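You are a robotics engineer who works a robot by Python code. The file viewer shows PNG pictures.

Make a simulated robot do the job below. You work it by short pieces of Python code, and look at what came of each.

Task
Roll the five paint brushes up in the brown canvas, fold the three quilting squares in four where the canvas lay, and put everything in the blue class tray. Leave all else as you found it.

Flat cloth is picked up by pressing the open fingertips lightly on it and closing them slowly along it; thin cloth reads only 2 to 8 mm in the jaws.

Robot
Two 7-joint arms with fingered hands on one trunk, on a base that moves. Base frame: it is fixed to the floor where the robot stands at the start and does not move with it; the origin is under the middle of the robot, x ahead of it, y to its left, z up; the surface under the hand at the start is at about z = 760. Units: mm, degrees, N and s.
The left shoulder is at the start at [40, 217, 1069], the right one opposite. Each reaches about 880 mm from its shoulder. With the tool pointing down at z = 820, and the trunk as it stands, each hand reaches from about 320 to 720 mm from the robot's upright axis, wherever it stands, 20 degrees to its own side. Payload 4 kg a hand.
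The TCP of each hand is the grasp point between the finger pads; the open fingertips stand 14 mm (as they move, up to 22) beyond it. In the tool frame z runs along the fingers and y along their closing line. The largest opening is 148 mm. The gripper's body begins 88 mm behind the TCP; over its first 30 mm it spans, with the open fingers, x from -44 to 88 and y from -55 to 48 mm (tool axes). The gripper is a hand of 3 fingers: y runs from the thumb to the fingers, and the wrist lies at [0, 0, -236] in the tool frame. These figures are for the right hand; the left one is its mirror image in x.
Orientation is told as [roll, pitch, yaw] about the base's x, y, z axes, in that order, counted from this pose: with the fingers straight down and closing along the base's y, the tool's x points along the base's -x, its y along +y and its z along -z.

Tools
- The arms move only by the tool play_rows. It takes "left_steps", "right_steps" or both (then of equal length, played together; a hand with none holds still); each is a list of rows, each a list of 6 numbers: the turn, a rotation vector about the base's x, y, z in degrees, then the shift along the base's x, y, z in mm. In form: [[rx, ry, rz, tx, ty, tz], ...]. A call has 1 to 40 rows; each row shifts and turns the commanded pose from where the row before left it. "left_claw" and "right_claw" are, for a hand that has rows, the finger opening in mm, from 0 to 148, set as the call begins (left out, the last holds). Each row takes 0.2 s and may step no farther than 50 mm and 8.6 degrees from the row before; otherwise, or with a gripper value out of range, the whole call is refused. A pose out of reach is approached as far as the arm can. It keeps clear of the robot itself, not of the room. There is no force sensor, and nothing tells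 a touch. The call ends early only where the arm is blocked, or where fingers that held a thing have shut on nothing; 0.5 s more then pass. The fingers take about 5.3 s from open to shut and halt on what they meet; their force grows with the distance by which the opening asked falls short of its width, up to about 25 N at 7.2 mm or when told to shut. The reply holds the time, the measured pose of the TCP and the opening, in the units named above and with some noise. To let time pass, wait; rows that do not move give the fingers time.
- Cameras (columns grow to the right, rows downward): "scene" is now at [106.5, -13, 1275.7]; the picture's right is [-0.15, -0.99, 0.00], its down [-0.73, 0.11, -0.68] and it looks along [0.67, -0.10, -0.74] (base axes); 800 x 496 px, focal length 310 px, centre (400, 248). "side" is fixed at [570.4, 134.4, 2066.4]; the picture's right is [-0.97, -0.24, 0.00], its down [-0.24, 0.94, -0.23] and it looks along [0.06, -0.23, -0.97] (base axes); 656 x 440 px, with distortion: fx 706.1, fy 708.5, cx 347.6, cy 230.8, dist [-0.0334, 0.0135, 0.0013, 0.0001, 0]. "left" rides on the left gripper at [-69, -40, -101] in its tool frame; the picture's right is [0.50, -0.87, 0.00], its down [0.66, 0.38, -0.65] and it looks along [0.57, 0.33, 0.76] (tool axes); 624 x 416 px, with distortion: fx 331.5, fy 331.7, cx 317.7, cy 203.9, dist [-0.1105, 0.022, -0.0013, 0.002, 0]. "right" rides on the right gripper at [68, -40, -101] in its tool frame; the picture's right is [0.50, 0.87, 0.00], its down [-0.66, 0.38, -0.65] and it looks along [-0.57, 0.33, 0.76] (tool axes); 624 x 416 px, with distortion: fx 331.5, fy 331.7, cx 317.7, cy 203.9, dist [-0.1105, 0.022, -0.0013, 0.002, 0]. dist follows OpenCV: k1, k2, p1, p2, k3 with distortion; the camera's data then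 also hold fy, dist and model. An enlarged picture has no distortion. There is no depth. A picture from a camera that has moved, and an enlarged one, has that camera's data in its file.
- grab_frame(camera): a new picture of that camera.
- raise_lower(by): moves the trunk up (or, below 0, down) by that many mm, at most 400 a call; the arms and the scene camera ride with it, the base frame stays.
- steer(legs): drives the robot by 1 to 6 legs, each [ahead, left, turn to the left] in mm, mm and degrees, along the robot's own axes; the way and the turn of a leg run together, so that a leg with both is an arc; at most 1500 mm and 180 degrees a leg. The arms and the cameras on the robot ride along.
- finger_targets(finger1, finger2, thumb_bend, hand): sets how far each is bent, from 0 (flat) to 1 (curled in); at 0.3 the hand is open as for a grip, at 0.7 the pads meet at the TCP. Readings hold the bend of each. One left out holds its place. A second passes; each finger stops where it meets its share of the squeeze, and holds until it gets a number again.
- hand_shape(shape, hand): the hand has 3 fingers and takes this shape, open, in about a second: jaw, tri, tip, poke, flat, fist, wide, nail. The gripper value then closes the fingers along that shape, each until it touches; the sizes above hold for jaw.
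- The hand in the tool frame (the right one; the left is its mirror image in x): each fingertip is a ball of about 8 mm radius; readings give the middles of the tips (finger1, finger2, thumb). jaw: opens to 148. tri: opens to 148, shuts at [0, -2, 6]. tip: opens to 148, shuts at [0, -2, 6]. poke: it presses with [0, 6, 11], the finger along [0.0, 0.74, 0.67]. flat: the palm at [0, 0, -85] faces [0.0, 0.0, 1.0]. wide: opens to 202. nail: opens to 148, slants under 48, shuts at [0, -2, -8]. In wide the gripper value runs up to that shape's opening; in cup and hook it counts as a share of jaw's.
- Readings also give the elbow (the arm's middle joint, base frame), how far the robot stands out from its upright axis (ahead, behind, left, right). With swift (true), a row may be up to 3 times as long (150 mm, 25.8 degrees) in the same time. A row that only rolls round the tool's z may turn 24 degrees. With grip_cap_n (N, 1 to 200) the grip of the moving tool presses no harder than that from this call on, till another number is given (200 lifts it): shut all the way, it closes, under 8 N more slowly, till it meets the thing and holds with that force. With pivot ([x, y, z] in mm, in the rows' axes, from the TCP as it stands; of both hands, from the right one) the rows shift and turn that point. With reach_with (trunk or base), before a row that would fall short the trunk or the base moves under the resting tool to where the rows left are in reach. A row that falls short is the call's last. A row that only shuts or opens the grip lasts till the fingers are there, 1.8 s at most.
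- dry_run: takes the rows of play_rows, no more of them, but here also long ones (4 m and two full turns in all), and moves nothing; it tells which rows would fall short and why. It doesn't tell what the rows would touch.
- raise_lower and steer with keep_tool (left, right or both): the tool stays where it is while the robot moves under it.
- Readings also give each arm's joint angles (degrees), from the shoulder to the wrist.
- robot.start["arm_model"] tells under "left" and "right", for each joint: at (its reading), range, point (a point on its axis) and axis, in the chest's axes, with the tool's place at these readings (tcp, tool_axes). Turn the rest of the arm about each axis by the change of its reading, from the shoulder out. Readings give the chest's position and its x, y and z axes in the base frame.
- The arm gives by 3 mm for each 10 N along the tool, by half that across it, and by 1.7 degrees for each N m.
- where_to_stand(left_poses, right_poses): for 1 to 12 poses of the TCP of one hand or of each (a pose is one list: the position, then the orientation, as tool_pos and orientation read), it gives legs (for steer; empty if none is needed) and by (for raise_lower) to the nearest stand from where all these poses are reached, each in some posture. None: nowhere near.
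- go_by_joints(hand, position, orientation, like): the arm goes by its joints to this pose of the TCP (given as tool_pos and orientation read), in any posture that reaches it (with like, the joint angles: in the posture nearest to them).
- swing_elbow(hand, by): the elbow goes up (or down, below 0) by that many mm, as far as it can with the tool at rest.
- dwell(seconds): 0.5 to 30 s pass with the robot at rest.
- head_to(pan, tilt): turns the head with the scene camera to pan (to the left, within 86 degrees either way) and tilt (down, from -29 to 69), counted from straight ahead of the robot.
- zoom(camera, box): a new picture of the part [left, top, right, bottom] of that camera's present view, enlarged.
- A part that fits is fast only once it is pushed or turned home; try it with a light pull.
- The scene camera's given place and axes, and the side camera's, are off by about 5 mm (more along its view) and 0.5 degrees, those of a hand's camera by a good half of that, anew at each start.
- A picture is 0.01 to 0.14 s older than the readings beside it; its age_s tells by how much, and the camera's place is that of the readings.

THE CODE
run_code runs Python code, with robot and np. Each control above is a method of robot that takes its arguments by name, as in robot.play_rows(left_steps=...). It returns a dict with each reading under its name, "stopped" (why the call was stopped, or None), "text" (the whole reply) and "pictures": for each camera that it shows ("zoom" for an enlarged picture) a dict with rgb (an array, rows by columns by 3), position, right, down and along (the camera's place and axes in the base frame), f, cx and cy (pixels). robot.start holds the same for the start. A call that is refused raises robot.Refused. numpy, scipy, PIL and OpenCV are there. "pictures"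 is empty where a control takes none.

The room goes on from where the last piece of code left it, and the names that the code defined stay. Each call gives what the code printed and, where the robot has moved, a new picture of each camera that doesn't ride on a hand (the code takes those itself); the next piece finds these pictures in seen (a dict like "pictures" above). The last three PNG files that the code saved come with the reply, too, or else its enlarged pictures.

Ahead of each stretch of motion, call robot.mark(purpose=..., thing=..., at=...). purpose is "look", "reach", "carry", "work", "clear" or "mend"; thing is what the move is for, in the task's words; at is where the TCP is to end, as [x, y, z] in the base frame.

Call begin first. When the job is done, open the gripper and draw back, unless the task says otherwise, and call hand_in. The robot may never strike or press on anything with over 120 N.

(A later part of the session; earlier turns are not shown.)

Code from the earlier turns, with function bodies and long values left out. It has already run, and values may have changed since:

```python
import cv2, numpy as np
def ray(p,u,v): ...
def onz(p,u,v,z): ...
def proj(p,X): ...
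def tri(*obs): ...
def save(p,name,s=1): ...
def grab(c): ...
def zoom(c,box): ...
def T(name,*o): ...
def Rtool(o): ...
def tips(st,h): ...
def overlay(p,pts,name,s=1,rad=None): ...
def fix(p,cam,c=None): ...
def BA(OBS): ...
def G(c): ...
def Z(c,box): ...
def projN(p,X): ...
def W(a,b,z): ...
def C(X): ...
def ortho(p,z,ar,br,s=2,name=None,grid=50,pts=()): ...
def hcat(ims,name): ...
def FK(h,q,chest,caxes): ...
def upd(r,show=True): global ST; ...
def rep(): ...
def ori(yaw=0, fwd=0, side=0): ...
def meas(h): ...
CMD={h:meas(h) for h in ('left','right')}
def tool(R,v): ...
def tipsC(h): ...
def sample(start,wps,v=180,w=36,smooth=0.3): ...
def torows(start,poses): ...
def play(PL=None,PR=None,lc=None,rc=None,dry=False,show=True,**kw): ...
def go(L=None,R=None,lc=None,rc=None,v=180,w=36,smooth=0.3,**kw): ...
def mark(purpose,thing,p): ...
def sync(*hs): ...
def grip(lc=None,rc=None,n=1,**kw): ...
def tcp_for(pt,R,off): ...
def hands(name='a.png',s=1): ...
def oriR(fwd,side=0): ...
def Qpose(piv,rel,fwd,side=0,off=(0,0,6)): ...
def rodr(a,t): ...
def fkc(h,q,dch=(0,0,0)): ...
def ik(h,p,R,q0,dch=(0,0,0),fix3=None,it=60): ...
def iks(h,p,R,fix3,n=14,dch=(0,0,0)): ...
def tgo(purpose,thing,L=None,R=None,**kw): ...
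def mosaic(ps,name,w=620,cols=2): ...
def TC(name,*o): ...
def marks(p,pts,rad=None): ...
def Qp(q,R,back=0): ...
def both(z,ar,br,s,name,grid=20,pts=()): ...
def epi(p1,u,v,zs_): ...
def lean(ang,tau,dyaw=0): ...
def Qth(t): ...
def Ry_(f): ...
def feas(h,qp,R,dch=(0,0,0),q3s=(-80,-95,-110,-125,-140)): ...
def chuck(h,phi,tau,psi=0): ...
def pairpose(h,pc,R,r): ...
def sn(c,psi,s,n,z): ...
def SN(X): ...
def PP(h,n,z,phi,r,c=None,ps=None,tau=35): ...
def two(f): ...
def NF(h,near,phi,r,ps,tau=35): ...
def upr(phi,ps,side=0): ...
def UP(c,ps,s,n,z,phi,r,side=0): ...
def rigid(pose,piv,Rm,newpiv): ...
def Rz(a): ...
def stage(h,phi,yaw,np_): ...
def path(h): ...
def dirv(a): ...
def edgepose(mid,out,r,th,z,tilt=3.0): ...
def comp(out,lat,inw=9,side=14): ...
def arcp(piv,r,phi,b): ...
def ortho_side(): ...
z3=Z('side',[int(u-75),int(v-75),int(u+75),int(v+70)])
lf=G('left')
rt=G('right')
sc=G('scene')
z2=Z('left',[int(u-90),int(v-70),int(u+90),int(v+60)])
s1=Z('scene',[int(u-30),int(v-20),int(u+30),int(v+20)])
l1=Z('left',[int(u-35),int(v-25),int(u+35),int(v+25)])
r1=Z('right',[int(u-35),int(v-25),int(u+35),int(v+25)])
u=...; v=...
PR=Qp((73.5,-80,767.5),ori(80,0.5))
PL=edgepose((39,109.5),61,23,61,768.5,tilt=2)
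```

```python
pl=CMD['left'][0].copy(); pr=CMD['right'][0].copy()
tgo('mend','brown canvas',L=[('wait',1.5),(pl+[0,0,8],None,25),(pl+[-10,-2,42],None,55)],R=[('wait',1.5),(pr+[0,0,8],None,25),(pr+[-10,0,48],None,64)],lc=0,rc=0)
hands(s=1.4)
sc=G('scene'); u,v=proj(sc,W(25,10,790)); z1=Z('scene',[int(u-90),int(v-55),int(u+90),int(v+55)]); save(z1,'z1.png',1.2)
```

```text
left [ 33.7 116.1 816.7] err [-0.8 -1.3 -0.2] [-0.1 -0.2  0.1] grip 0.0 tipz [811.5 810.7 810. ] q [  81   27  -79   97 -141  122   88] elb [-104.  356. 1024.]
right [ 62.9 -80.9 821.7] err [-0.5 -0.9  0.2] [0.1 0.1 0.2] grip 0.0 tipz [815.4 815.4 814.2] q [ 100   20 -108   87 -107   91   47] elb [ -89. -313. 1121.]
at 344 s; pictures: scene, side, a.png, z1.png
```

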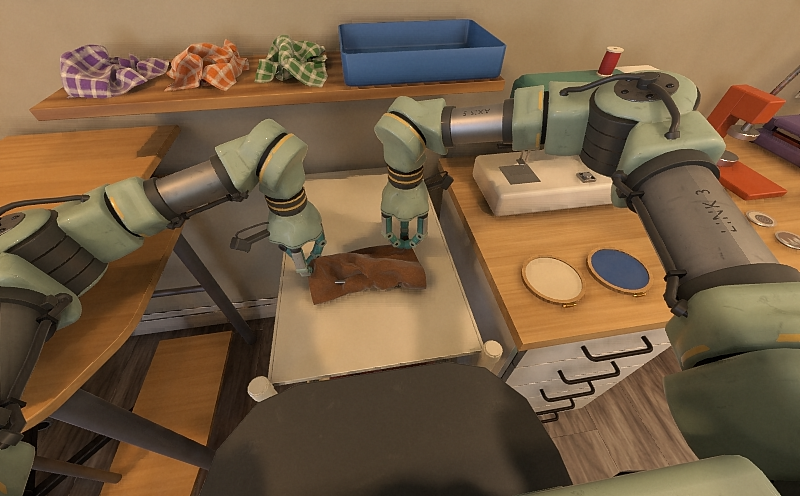

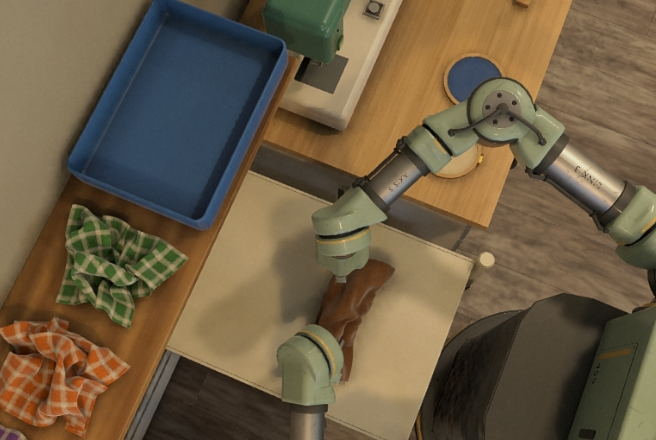

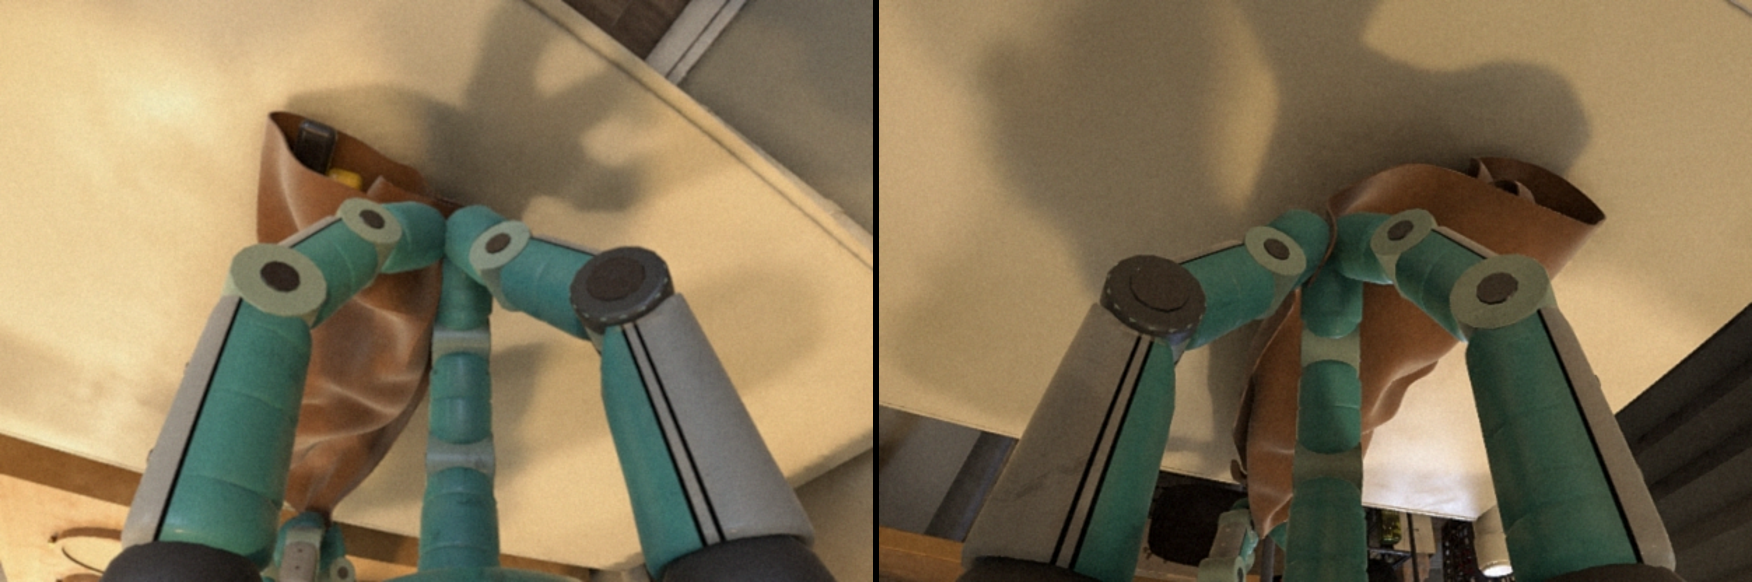

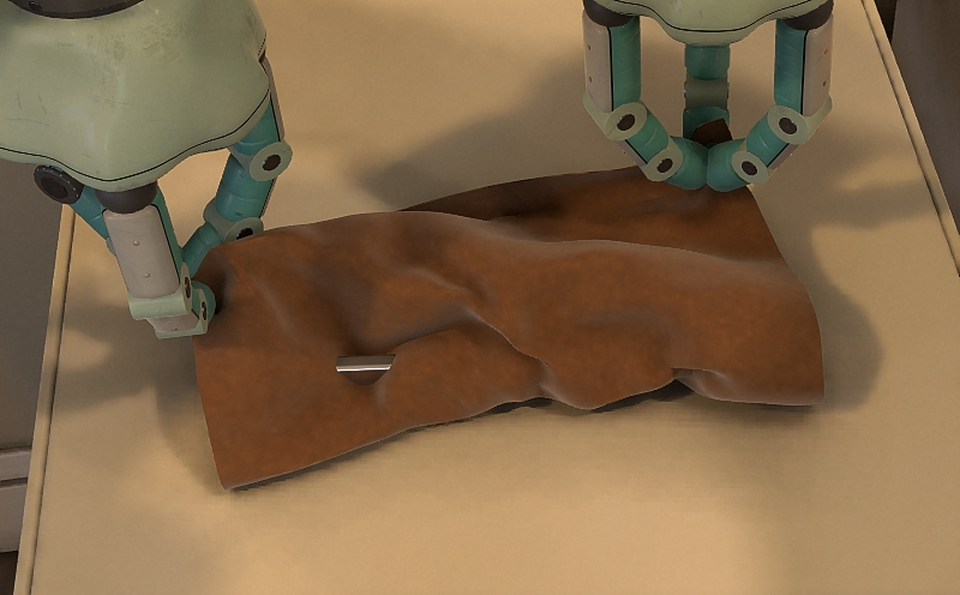

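```python
RL0=CMD['left'][1]; RR0=CMD['right'][1]
def two(seq,dt=0.4):
    L=[];R=[];pL=CMD['left'][0];pR=CMD['right'][0]
    for s in seq:
        pl,pr=s[0],s[1]; d=s[2] if len(s)>2 else dt
        L.append((pl[0],pl[1],max(np.linalg.norm(pl[0]-pL),0.01)/d)); R.append((pr[0],pr[1],max(np.linalg.norm(pr[0]-pR),0.01)/d)); pL=pl[0];pR=pr[0]
    return dict(L=L,R=R)
seq=[]
for phi,rl,rr,bl,br,t in [(128,82,106,115,-83,2),(110,88,113,114,-86,5),(92,92,120,113,-89,8)]:
    seq.append((Qp(arcp((-25,765),rl,phi,bl),ori(0,t)*RL0),Qp(arcp((-20,765),rr,phi,br),ori(0,t)*RR0)))
tgo('mend','brown canvas',**two(seq,0.5))
hands(s=1.4)
sc=G('scene'); u,v=proj(sc,W(0,10,800)); z1=Z('scene',[int(u-95),int(v-55),int(u+95),int(v+55)]); save(z1,'z1.png',1.2)
sd=G('side'); u,v=proj(sd,W(20,10,775)); z3=Z('side',[int(u-75),int(v-75),int(u+75),int(v+70)]); save(z3,'z3.png',1.5)
```

```text
left [-23.6 111.8 862.6] err [-0.9 -1.  -0.3] [-0.  -0.   0.1] grip 0.0 tipz [856.1 857.5 856.4] q [  84   30  -78  118 -145  128  101] elb [-110.  375. 1046.]
right [-16.6 -89.4 890.6] err [ 0.1 -0.4 -0.3] [-0.2  0.  -0. ] grip 0.0 tipz [883.4 884.3 884. ] q [ 109   27 -104  114 -113   93   67] elb [-117. -358. 1174.]
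at 351 s; pictures: scene, side, a.png, z1.png, z3.png
```

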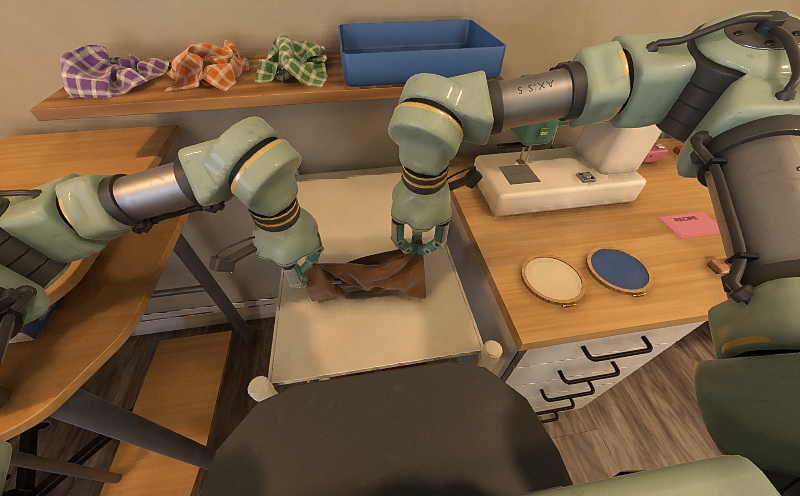

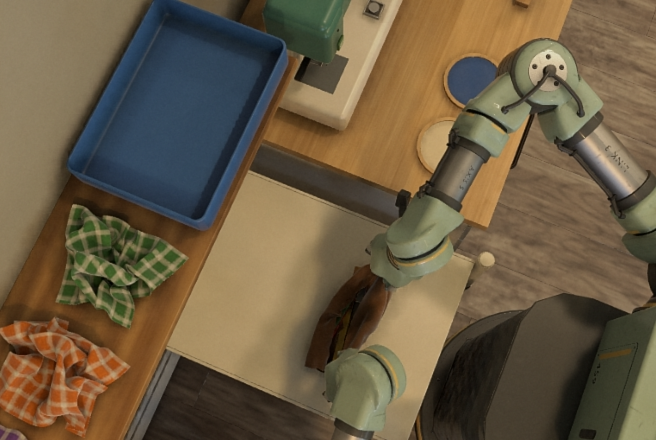

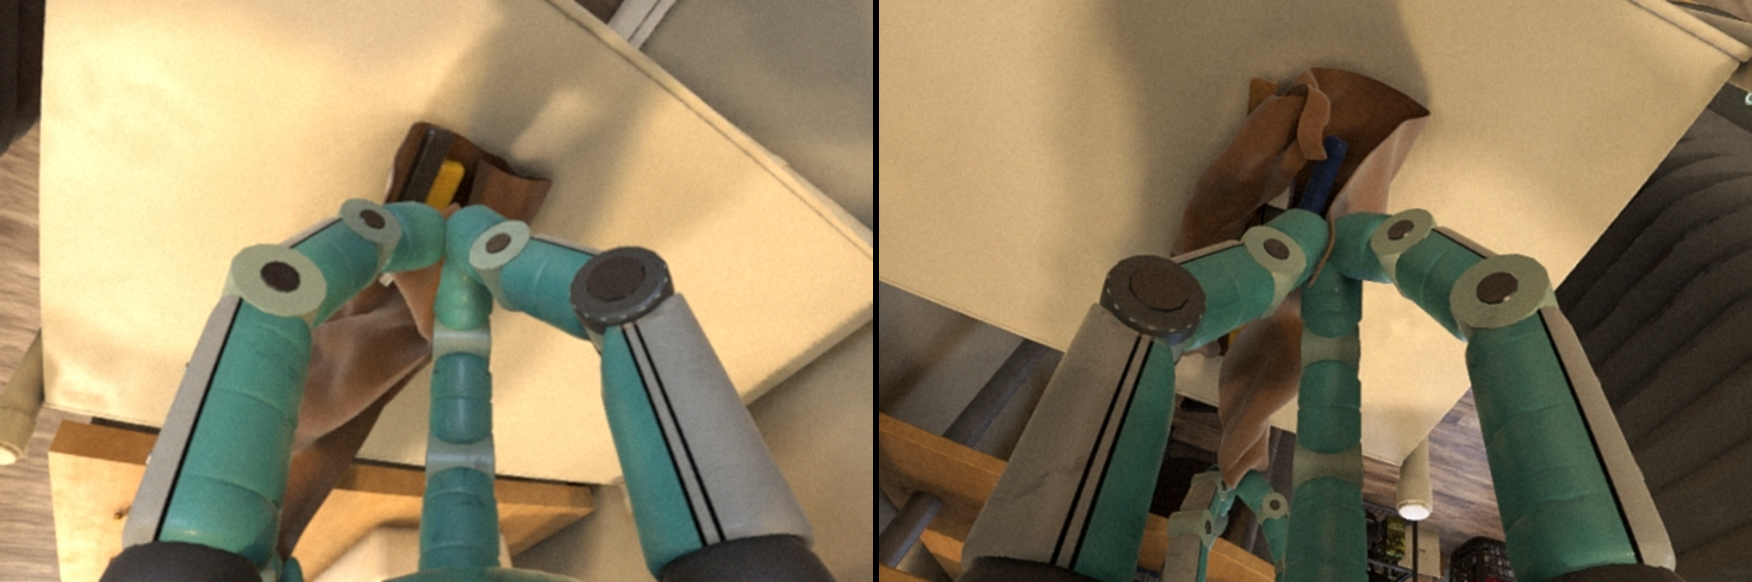

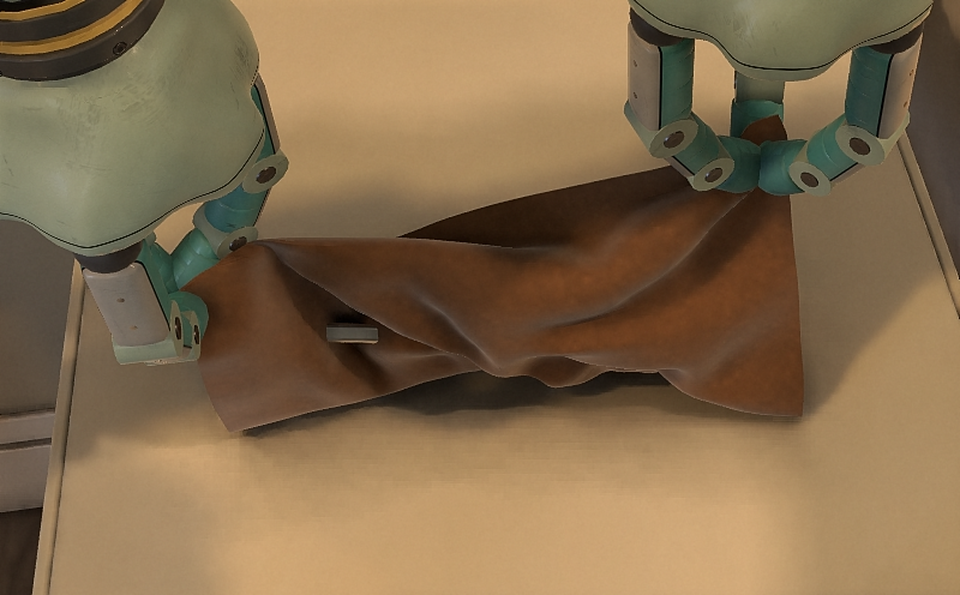

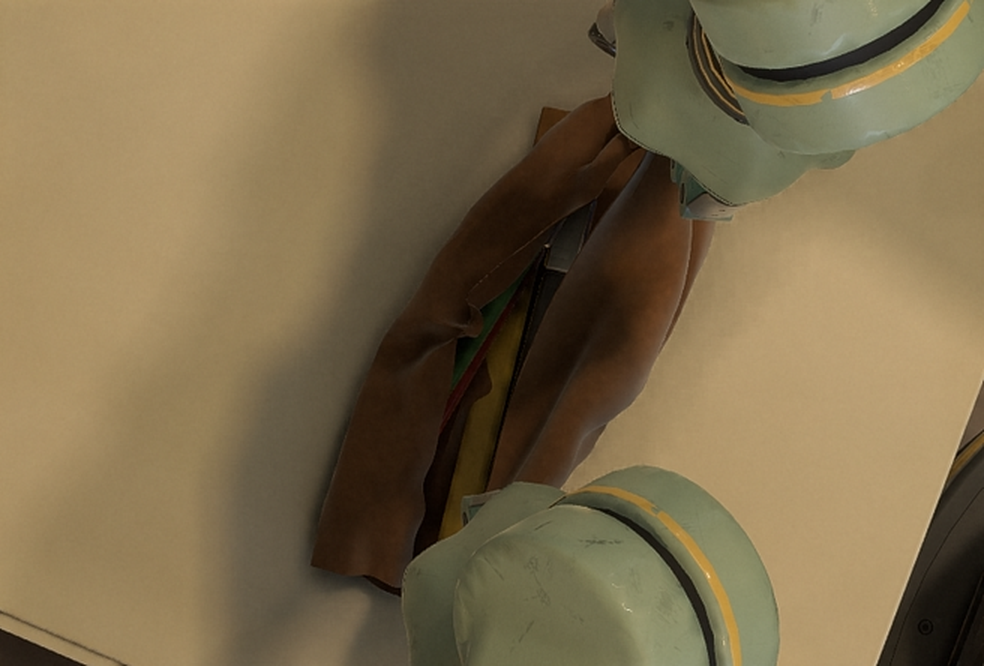

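```python
seq=[]
for phi,rl,rr,bl,br,t in [(72,97,124,113,-92,12),(52,101,126,113,-95,16),(32,103,124,113,-98,20),(15,104,120,113,-100,22)]:
    seq.append((Qp(arcp((-17,765),rl,phi,bl),ori(0,t*0.6)*RL0),Qp(arcp((-14,765),rr,phi,br),ori(0,t*0.6)*RR0)))
tgo('mend','brown canvas',**two(seq,0.45))
hands(s=1.4)
both(765,(-170,130),(-190,190),2.5,'top.png',grid=20)
```

```text
left [-119.6  112.4  797.6] err [-0.6 -0.4 -0.1] [-0.2  0.   0.2] grip 0.0 tipz [790.3 793.1 791.8] q [  82   30  -91  141 -154  122  128] elb [-113.  377. 1022.]
right [-132.1  -99.8  802.2] err [-0.8  0.2  0.3] [-0.1 -0.2 -0.1] grip 0.0 tipz [794.4 795.6 796.3] q [ 100   26 -111  143 -139   95  101] elb [-102. -349. 1120.]
at 358 s; pictures: scene, side, a.png, top.png
```

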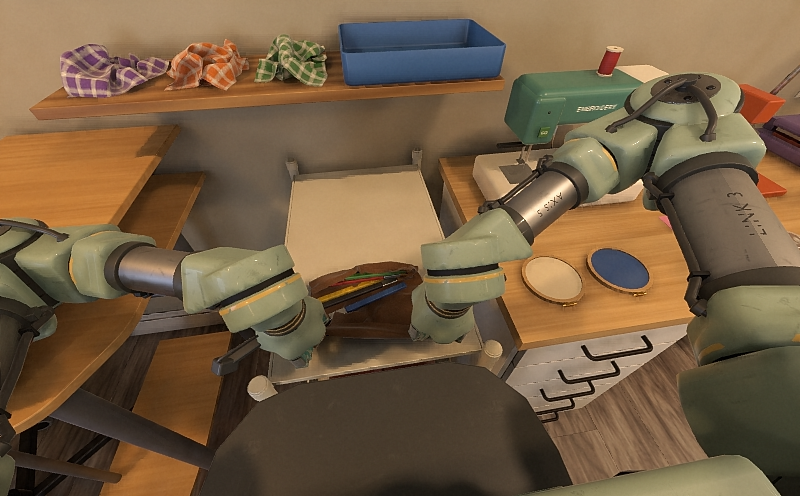

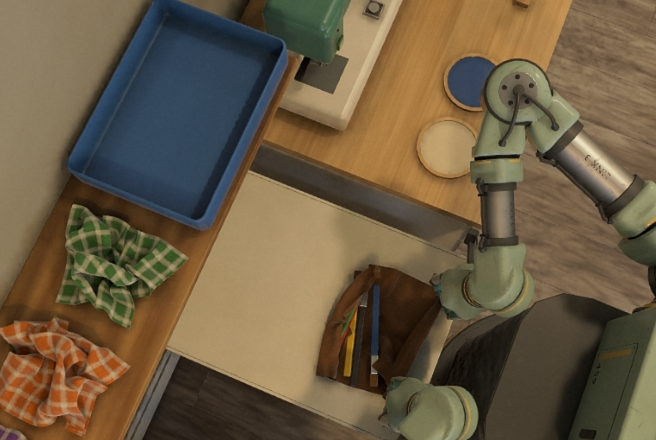

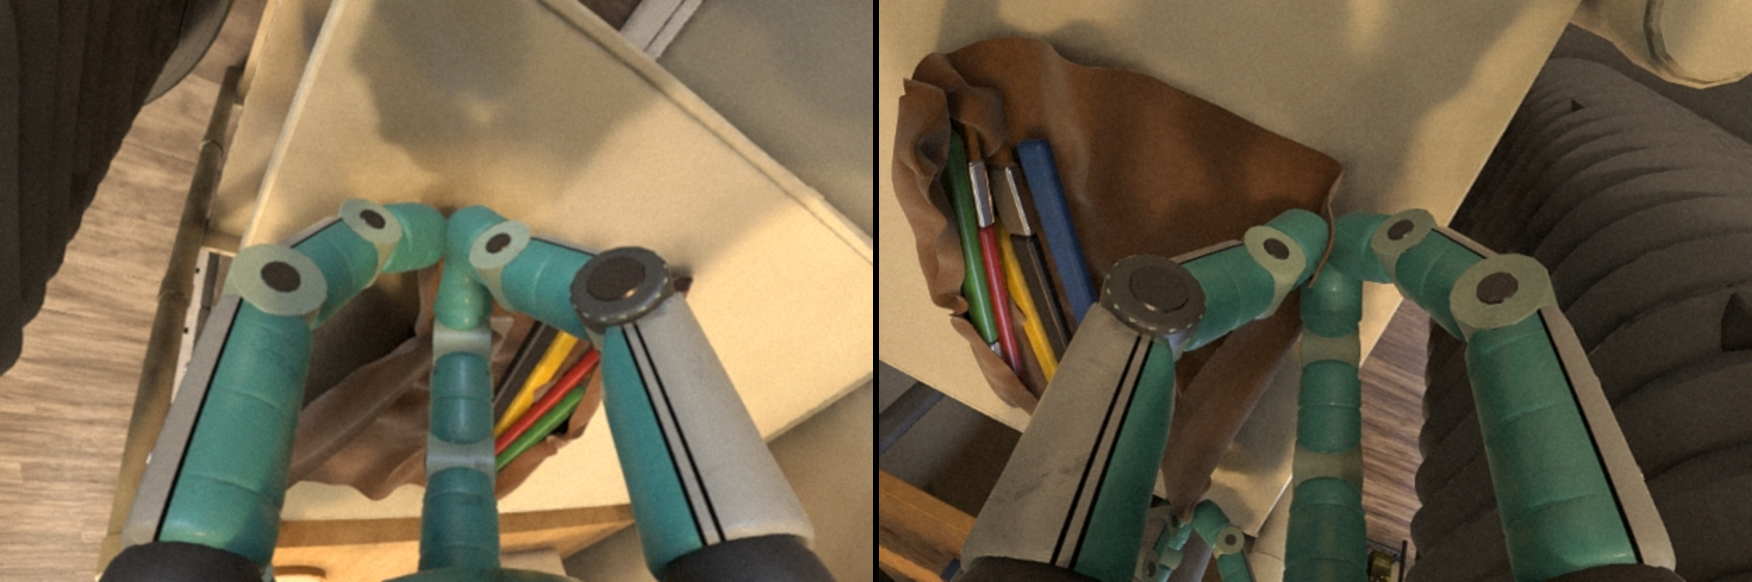

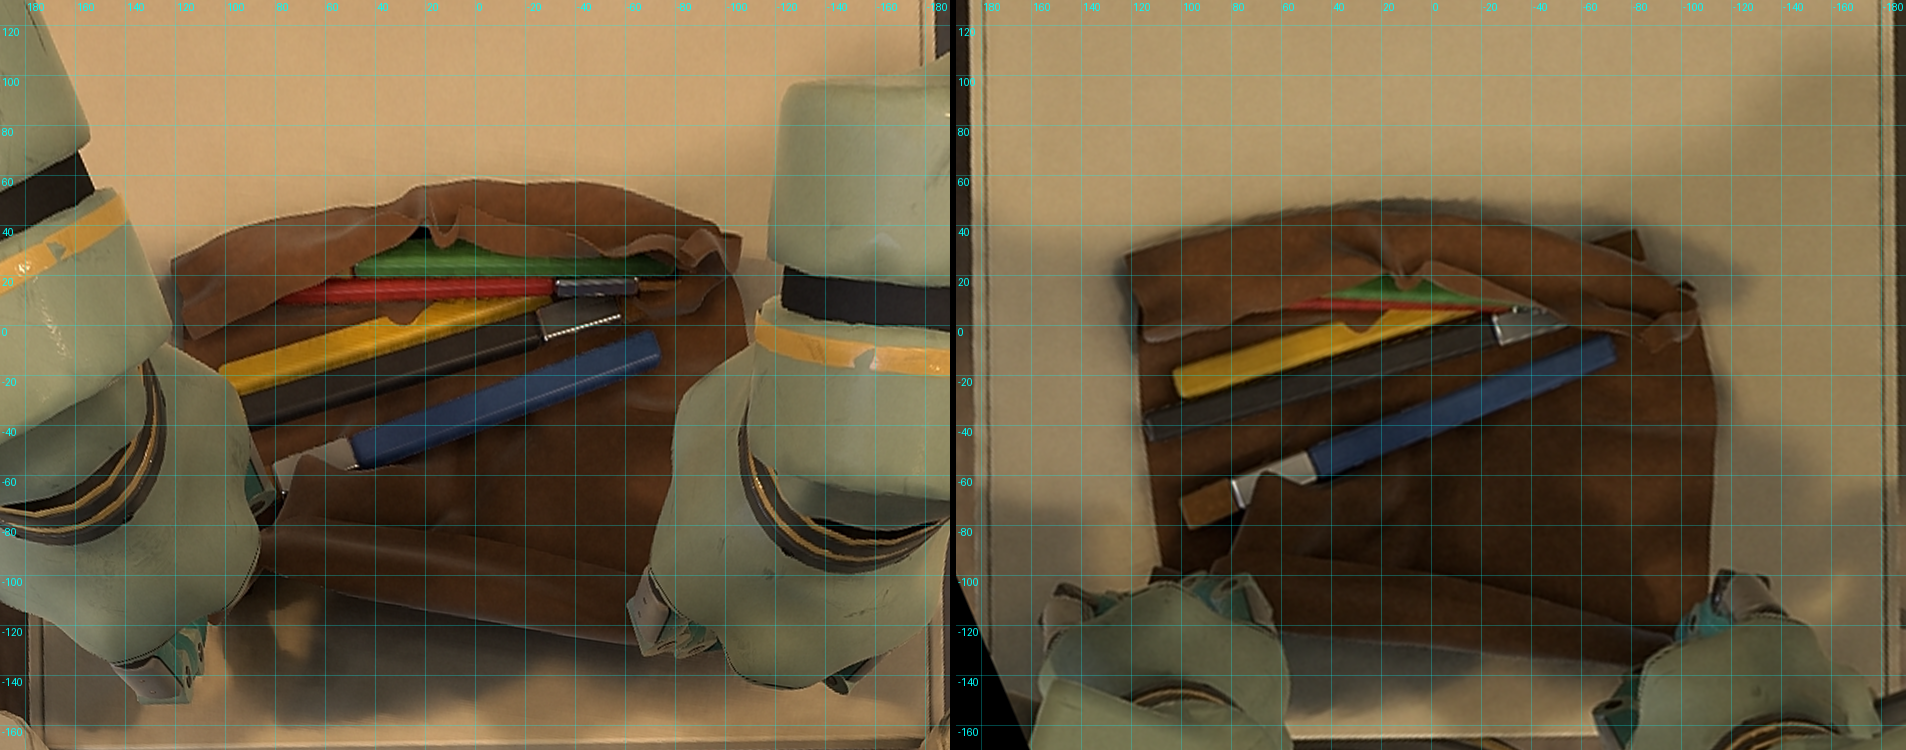

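```python
rt=G('right'); sc=G('scene'); lf=G('left')
z2=Z('right',[0,20,200,300]); save(z2,'z2.png',1.8)
u,v=proj(sc,W(10,-25,770)); z1=Z('scene',[int(u-48),int(v-25),int(u+48),int(v+30)]); save(z1,'z1.png',1.5)
sd=G('side'); u,v=proj(sd,W(5,0,770)); z3=Z('side',[int(u-50),int(v-70),int(u+60),int(v+70)]); save(z3,'z3.png',2)
```

```text
at 358 s; pictures: z2.png, z1.png, z3.png
```

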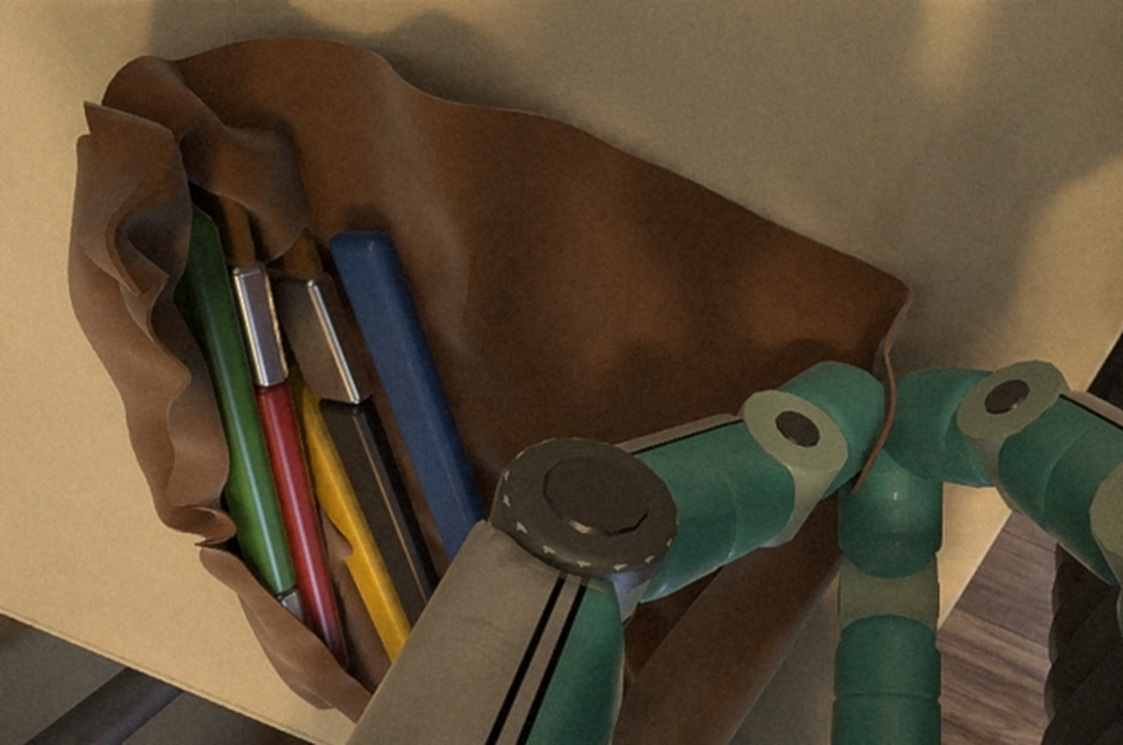

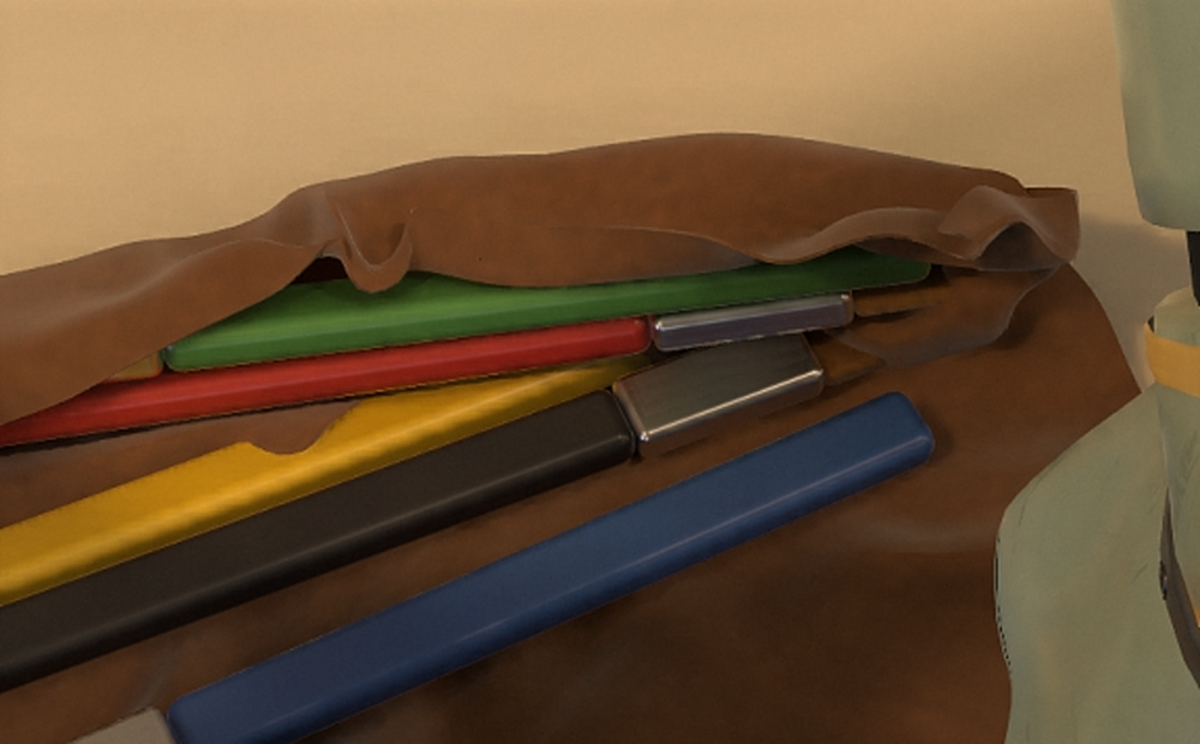

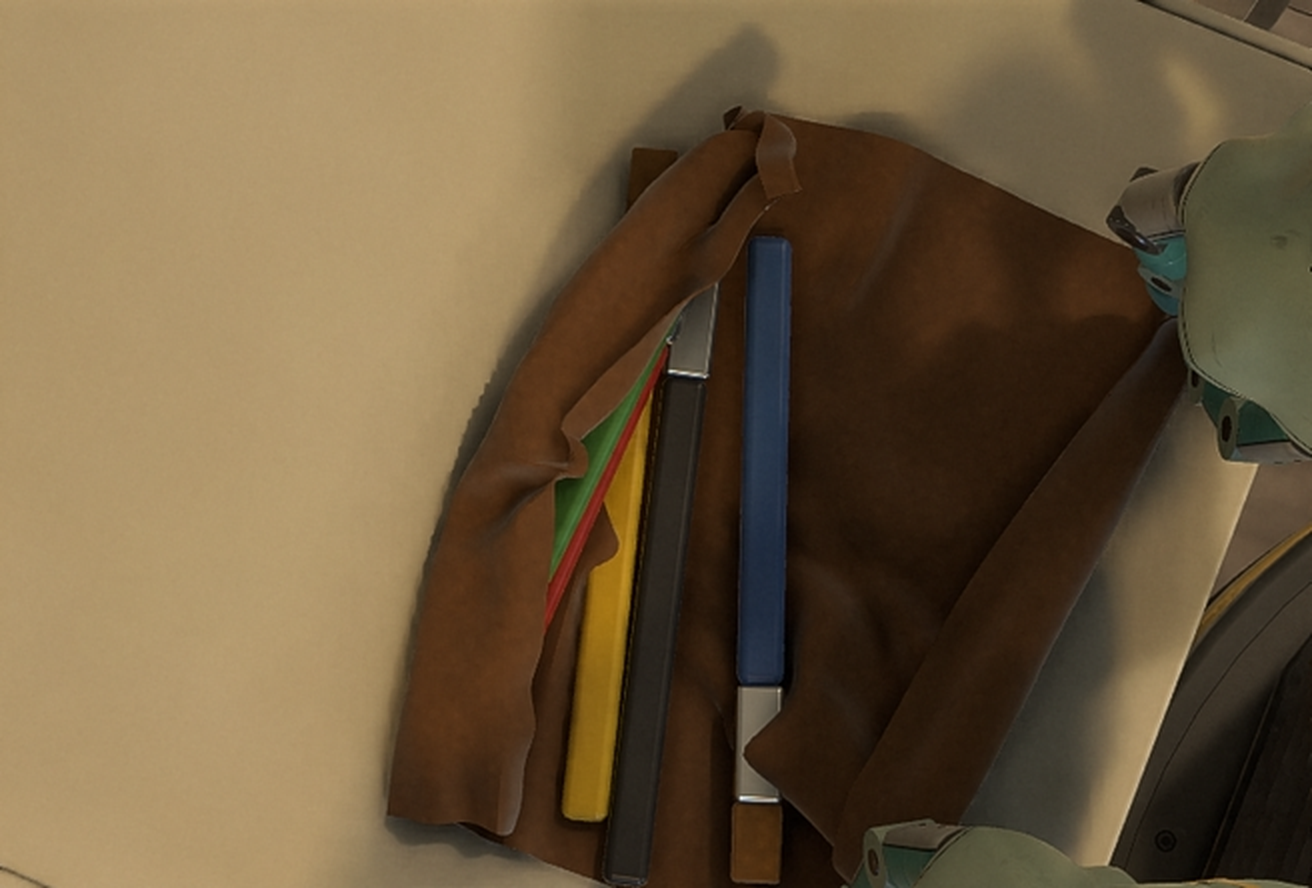

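```python
seq=[]
for phi,rl,rr,bl,br,t in [(35,112,130,113,-101,10),(55,120,140,113,-102,7),(75,128,152,113,-103,4),(92,134,160,113,-104,0)]:
    seq.append((Qp(arcp((-10,765),rl,phi,bl),ori(0,t)*RL0),Qp(arcp((-6,765),rr,phi,br),ori(0,t)*RR0)))
tgo('mend','paint brushes',**two(seq,0.6))
hands(s=1.4)
sc=G('scene'); u,v=proj(sc,W(0,10,820)); z1=Z('scene',[int(u-100),int(v-60),int(u+100),int(v+60)]); save(z1,'z1.png',1.2)
sd=G('side'); u,v=proj(sd,W(20,10,775)); z3=Z('side',[int(u-75),int(v-75),int(u+75),int(v+70)]); save(z3,'z3.png',1.5)
```

```text
left [ -6.3 112.5 904. ] err [-0.9 -0.3 -0.9] [ 0.1 -0.3  0.2] grip 0.0 tipz [898.7 898.  897.3] q [  95   29  -84  105 -128  123   96] elb [-107.  367. 1103.]
right [  -0.8 -104.1  930.6] err [-0.4 -0.1 -0.3] [ 0.2 -0.3 -0. ] grip 0.0 tipz [924.3 924.9 923.2] q [ 113   28 -104  103 -102   99   51] elb [-126. -358. 1195.]
at 363 s; pictures: scene, side, a.png, z1.png, z3.png
```

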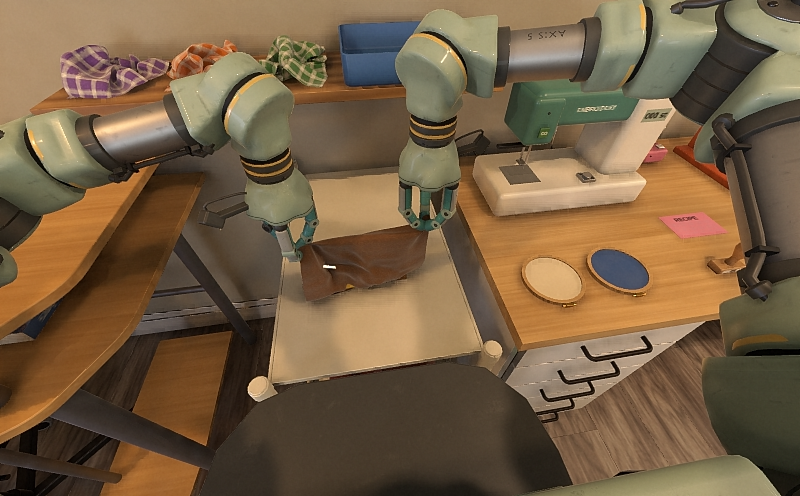

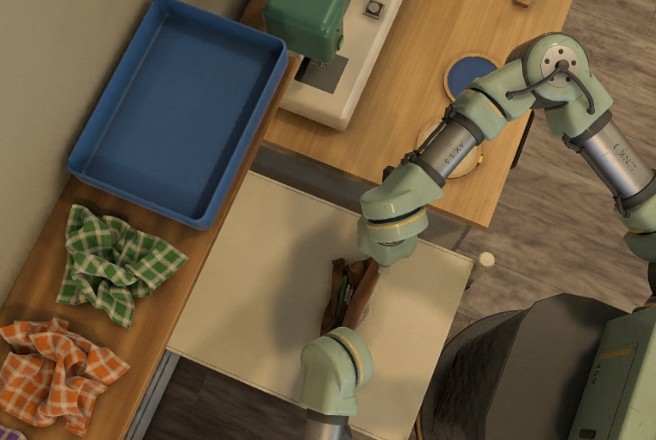

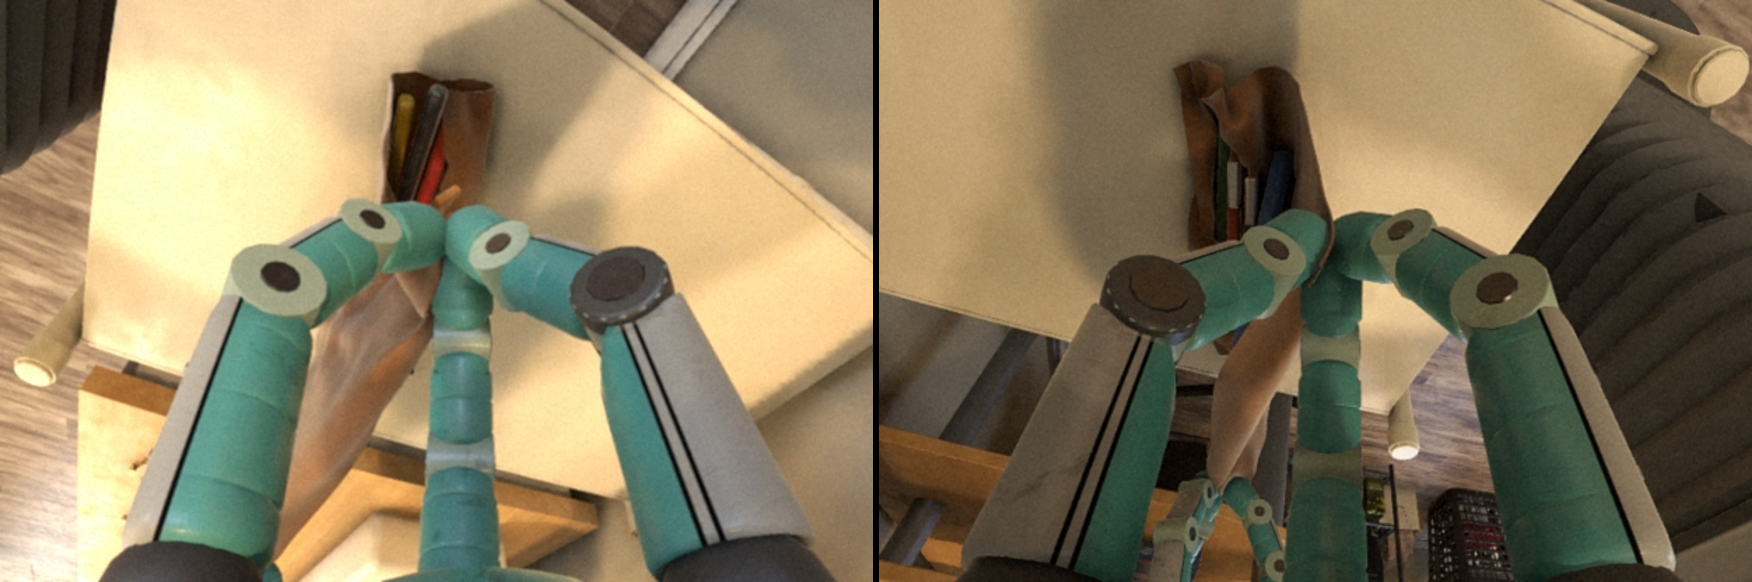

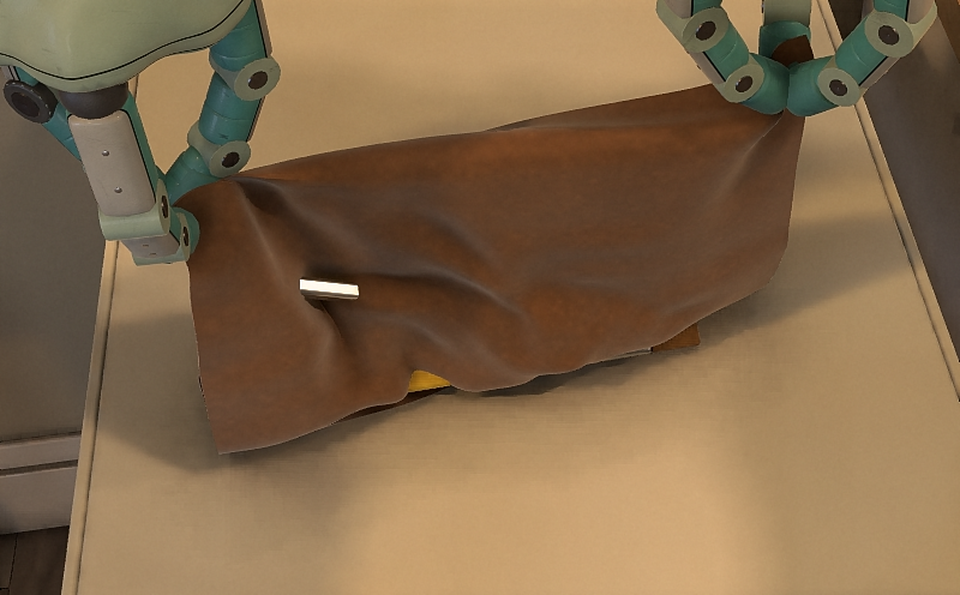

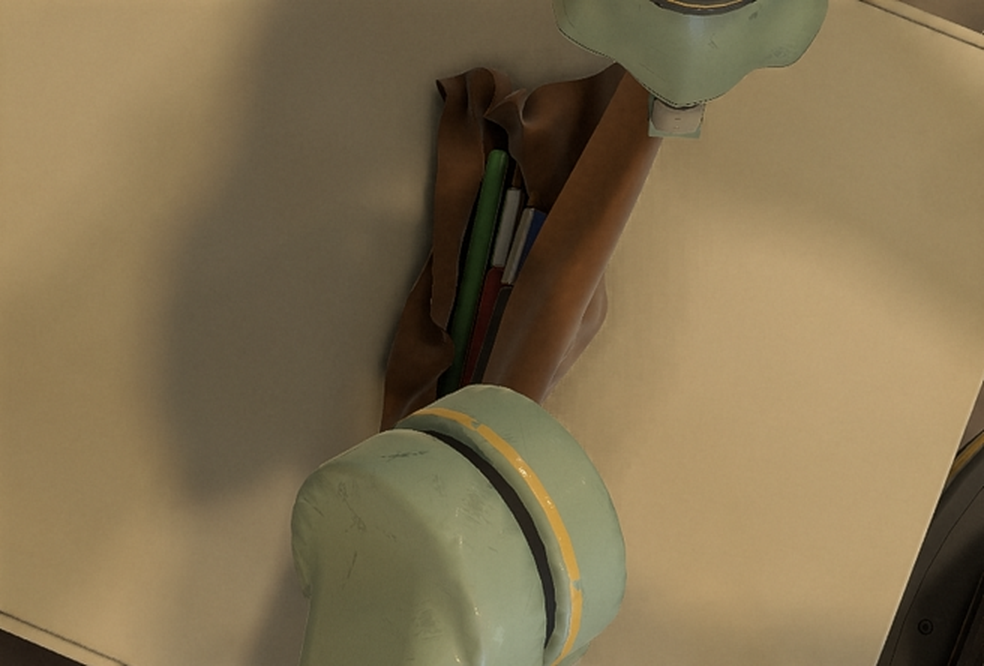

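```python
seq=[]
for phi,rl,rr,bl,br,t in [(72,130,153,114,-106,4),(52,126,146,115,-108,8),(32,124,140,116,-110,11),(16,122,136,117,-112,13),(6,122,134,118,-113,13)]:
    seq.append((Qp(arcp((-10,765),rl,phi,bl),ori(0,t)*RL0),Qp(arcp((-6,765),rr,phi,br),ori(0,t)*RR0),0.45))
tgo('mend','brown canvas',**two(seq))
pl=CMD['left'][0].copy(); pr=CMD['right'][0].copy()
tgo('clear','brown canvas',L=[('wait',0.6),(pl+[-6,2,12],None,25),(pl+[20,10,80],ori(125,5),80)],R=[('wait',0.6),(pr+[-6,-2,12],None,25),(pr+[25,-10,80],ori(85,5),80)],lc=26,rc=26)
hands(s=1.4)
both(765,(-170,130),(-190,190),2.5,'top.png',grid=20)
```

```text
left [-133.5  115.9  783.6] err [-0.7 -1.9  0. ] [-0.1  0.1  0.2] grip 0.0 tipz [776.3 778.9 777.8] q [  80   30  -93  143 -156  122  130] elb [-115.  377. 1012.]
right [-139.8 -112.2  784.5] err [ 0.9  0.8 -0.3] [-0.1  0.4  0. ] grip 0.0 tipz [776.8 777.9 778.5] q [  98   28 -114  144 -142   94  102] elb [-104. -360. 1106.]
right hand would fall short: row 5 (row 5: joint 4 at its end (1 is at the shoulder); short by 6.0 mm and 0.0 degrees; another posture of the arm reaches the last pose; with reach_with the robot looks for a place from which the rows are in reach)
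left fingertips at the last pose, as now bent (base frame): [[490.0, 129.0, 856.0], [501.0, 118.0, 857.0], [504.0, 127.0, 857.0]]
right fingertips at the last pose, as now bent (base frame): [[451.0, -126.0, 858.0], [453.0, -116.0, 858.0], [464.0, -123.0, 858.0]]
Traceback (most recent call last):
  File "code122", line 6, in <module>
    tgo('clear','brown canvas',L=[('wait',0.6),(pl+[-6,2,12],None,25),(pl+[20,10,80],ori(125,5),80)],R=[('wait',0.6),(pr+[-6,-2,12],None,25),(pr+[25,-10,80],ori(85,5),80)],lc=26,rc=26)
    ~~~^^^^^^^^^^^^^^^^^^^^^^^^^^^^^^^^^^^^^^^^^^^^^^^^^^^^^^^^^^^^^^^^^^^^^^^^^^^^^^^^^^^^^^^^^^^^^^^^^^^^^^^^^^^^^^^^^^^^^^^^^^^^^^^^^^^^^^^^^^^^^^^^^^^^^^^^^^^^^^^^^^^^^^^^^^^^^^^^^
  File "code32", line 8, in tgo
    if 'every row' not in r['text']: print(r['text']); raise RuntimeError('short')
                                                       ^^^^^^^^^^^^^^^^^^^^^^^^^^^
RuntimeError: short
at 369 s; pictures: scene, side
```

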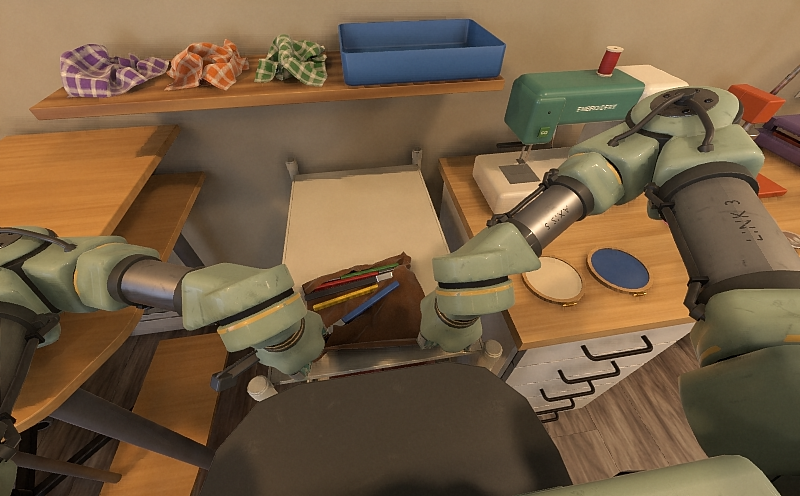

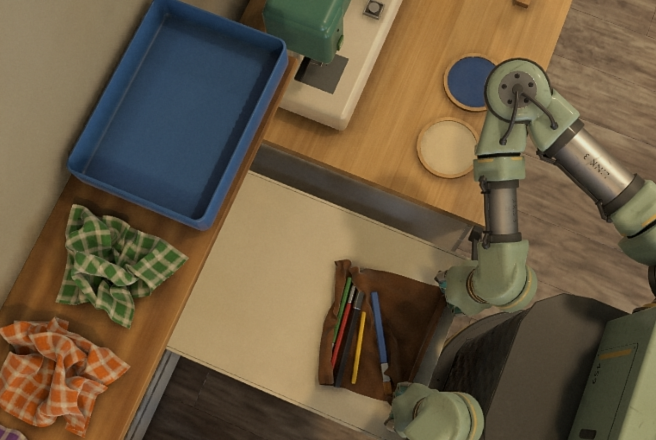

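```python
both(765,(-170,90),(-170,170),2.8,'top.png',grid=20)
rt=G('right'); sc=G('scene'); lf=G('left')
u,v=proj(sc,W(-30,15,770)); z1=Z('scene',[int(u-60),int(v-40),int(u+60),int(v+40)]); save(z1,'z1.png',1.6)
sd=G('side'); u,v=proj(sd,W(-30,0,770)); z3=Z('side',[int(u-60),int(v-70),int(u+60),int(v+75)]); save(z3,'z3.png',2)
```

```text
at 369 s; pictures: top.png, z1.png, z3.png
```

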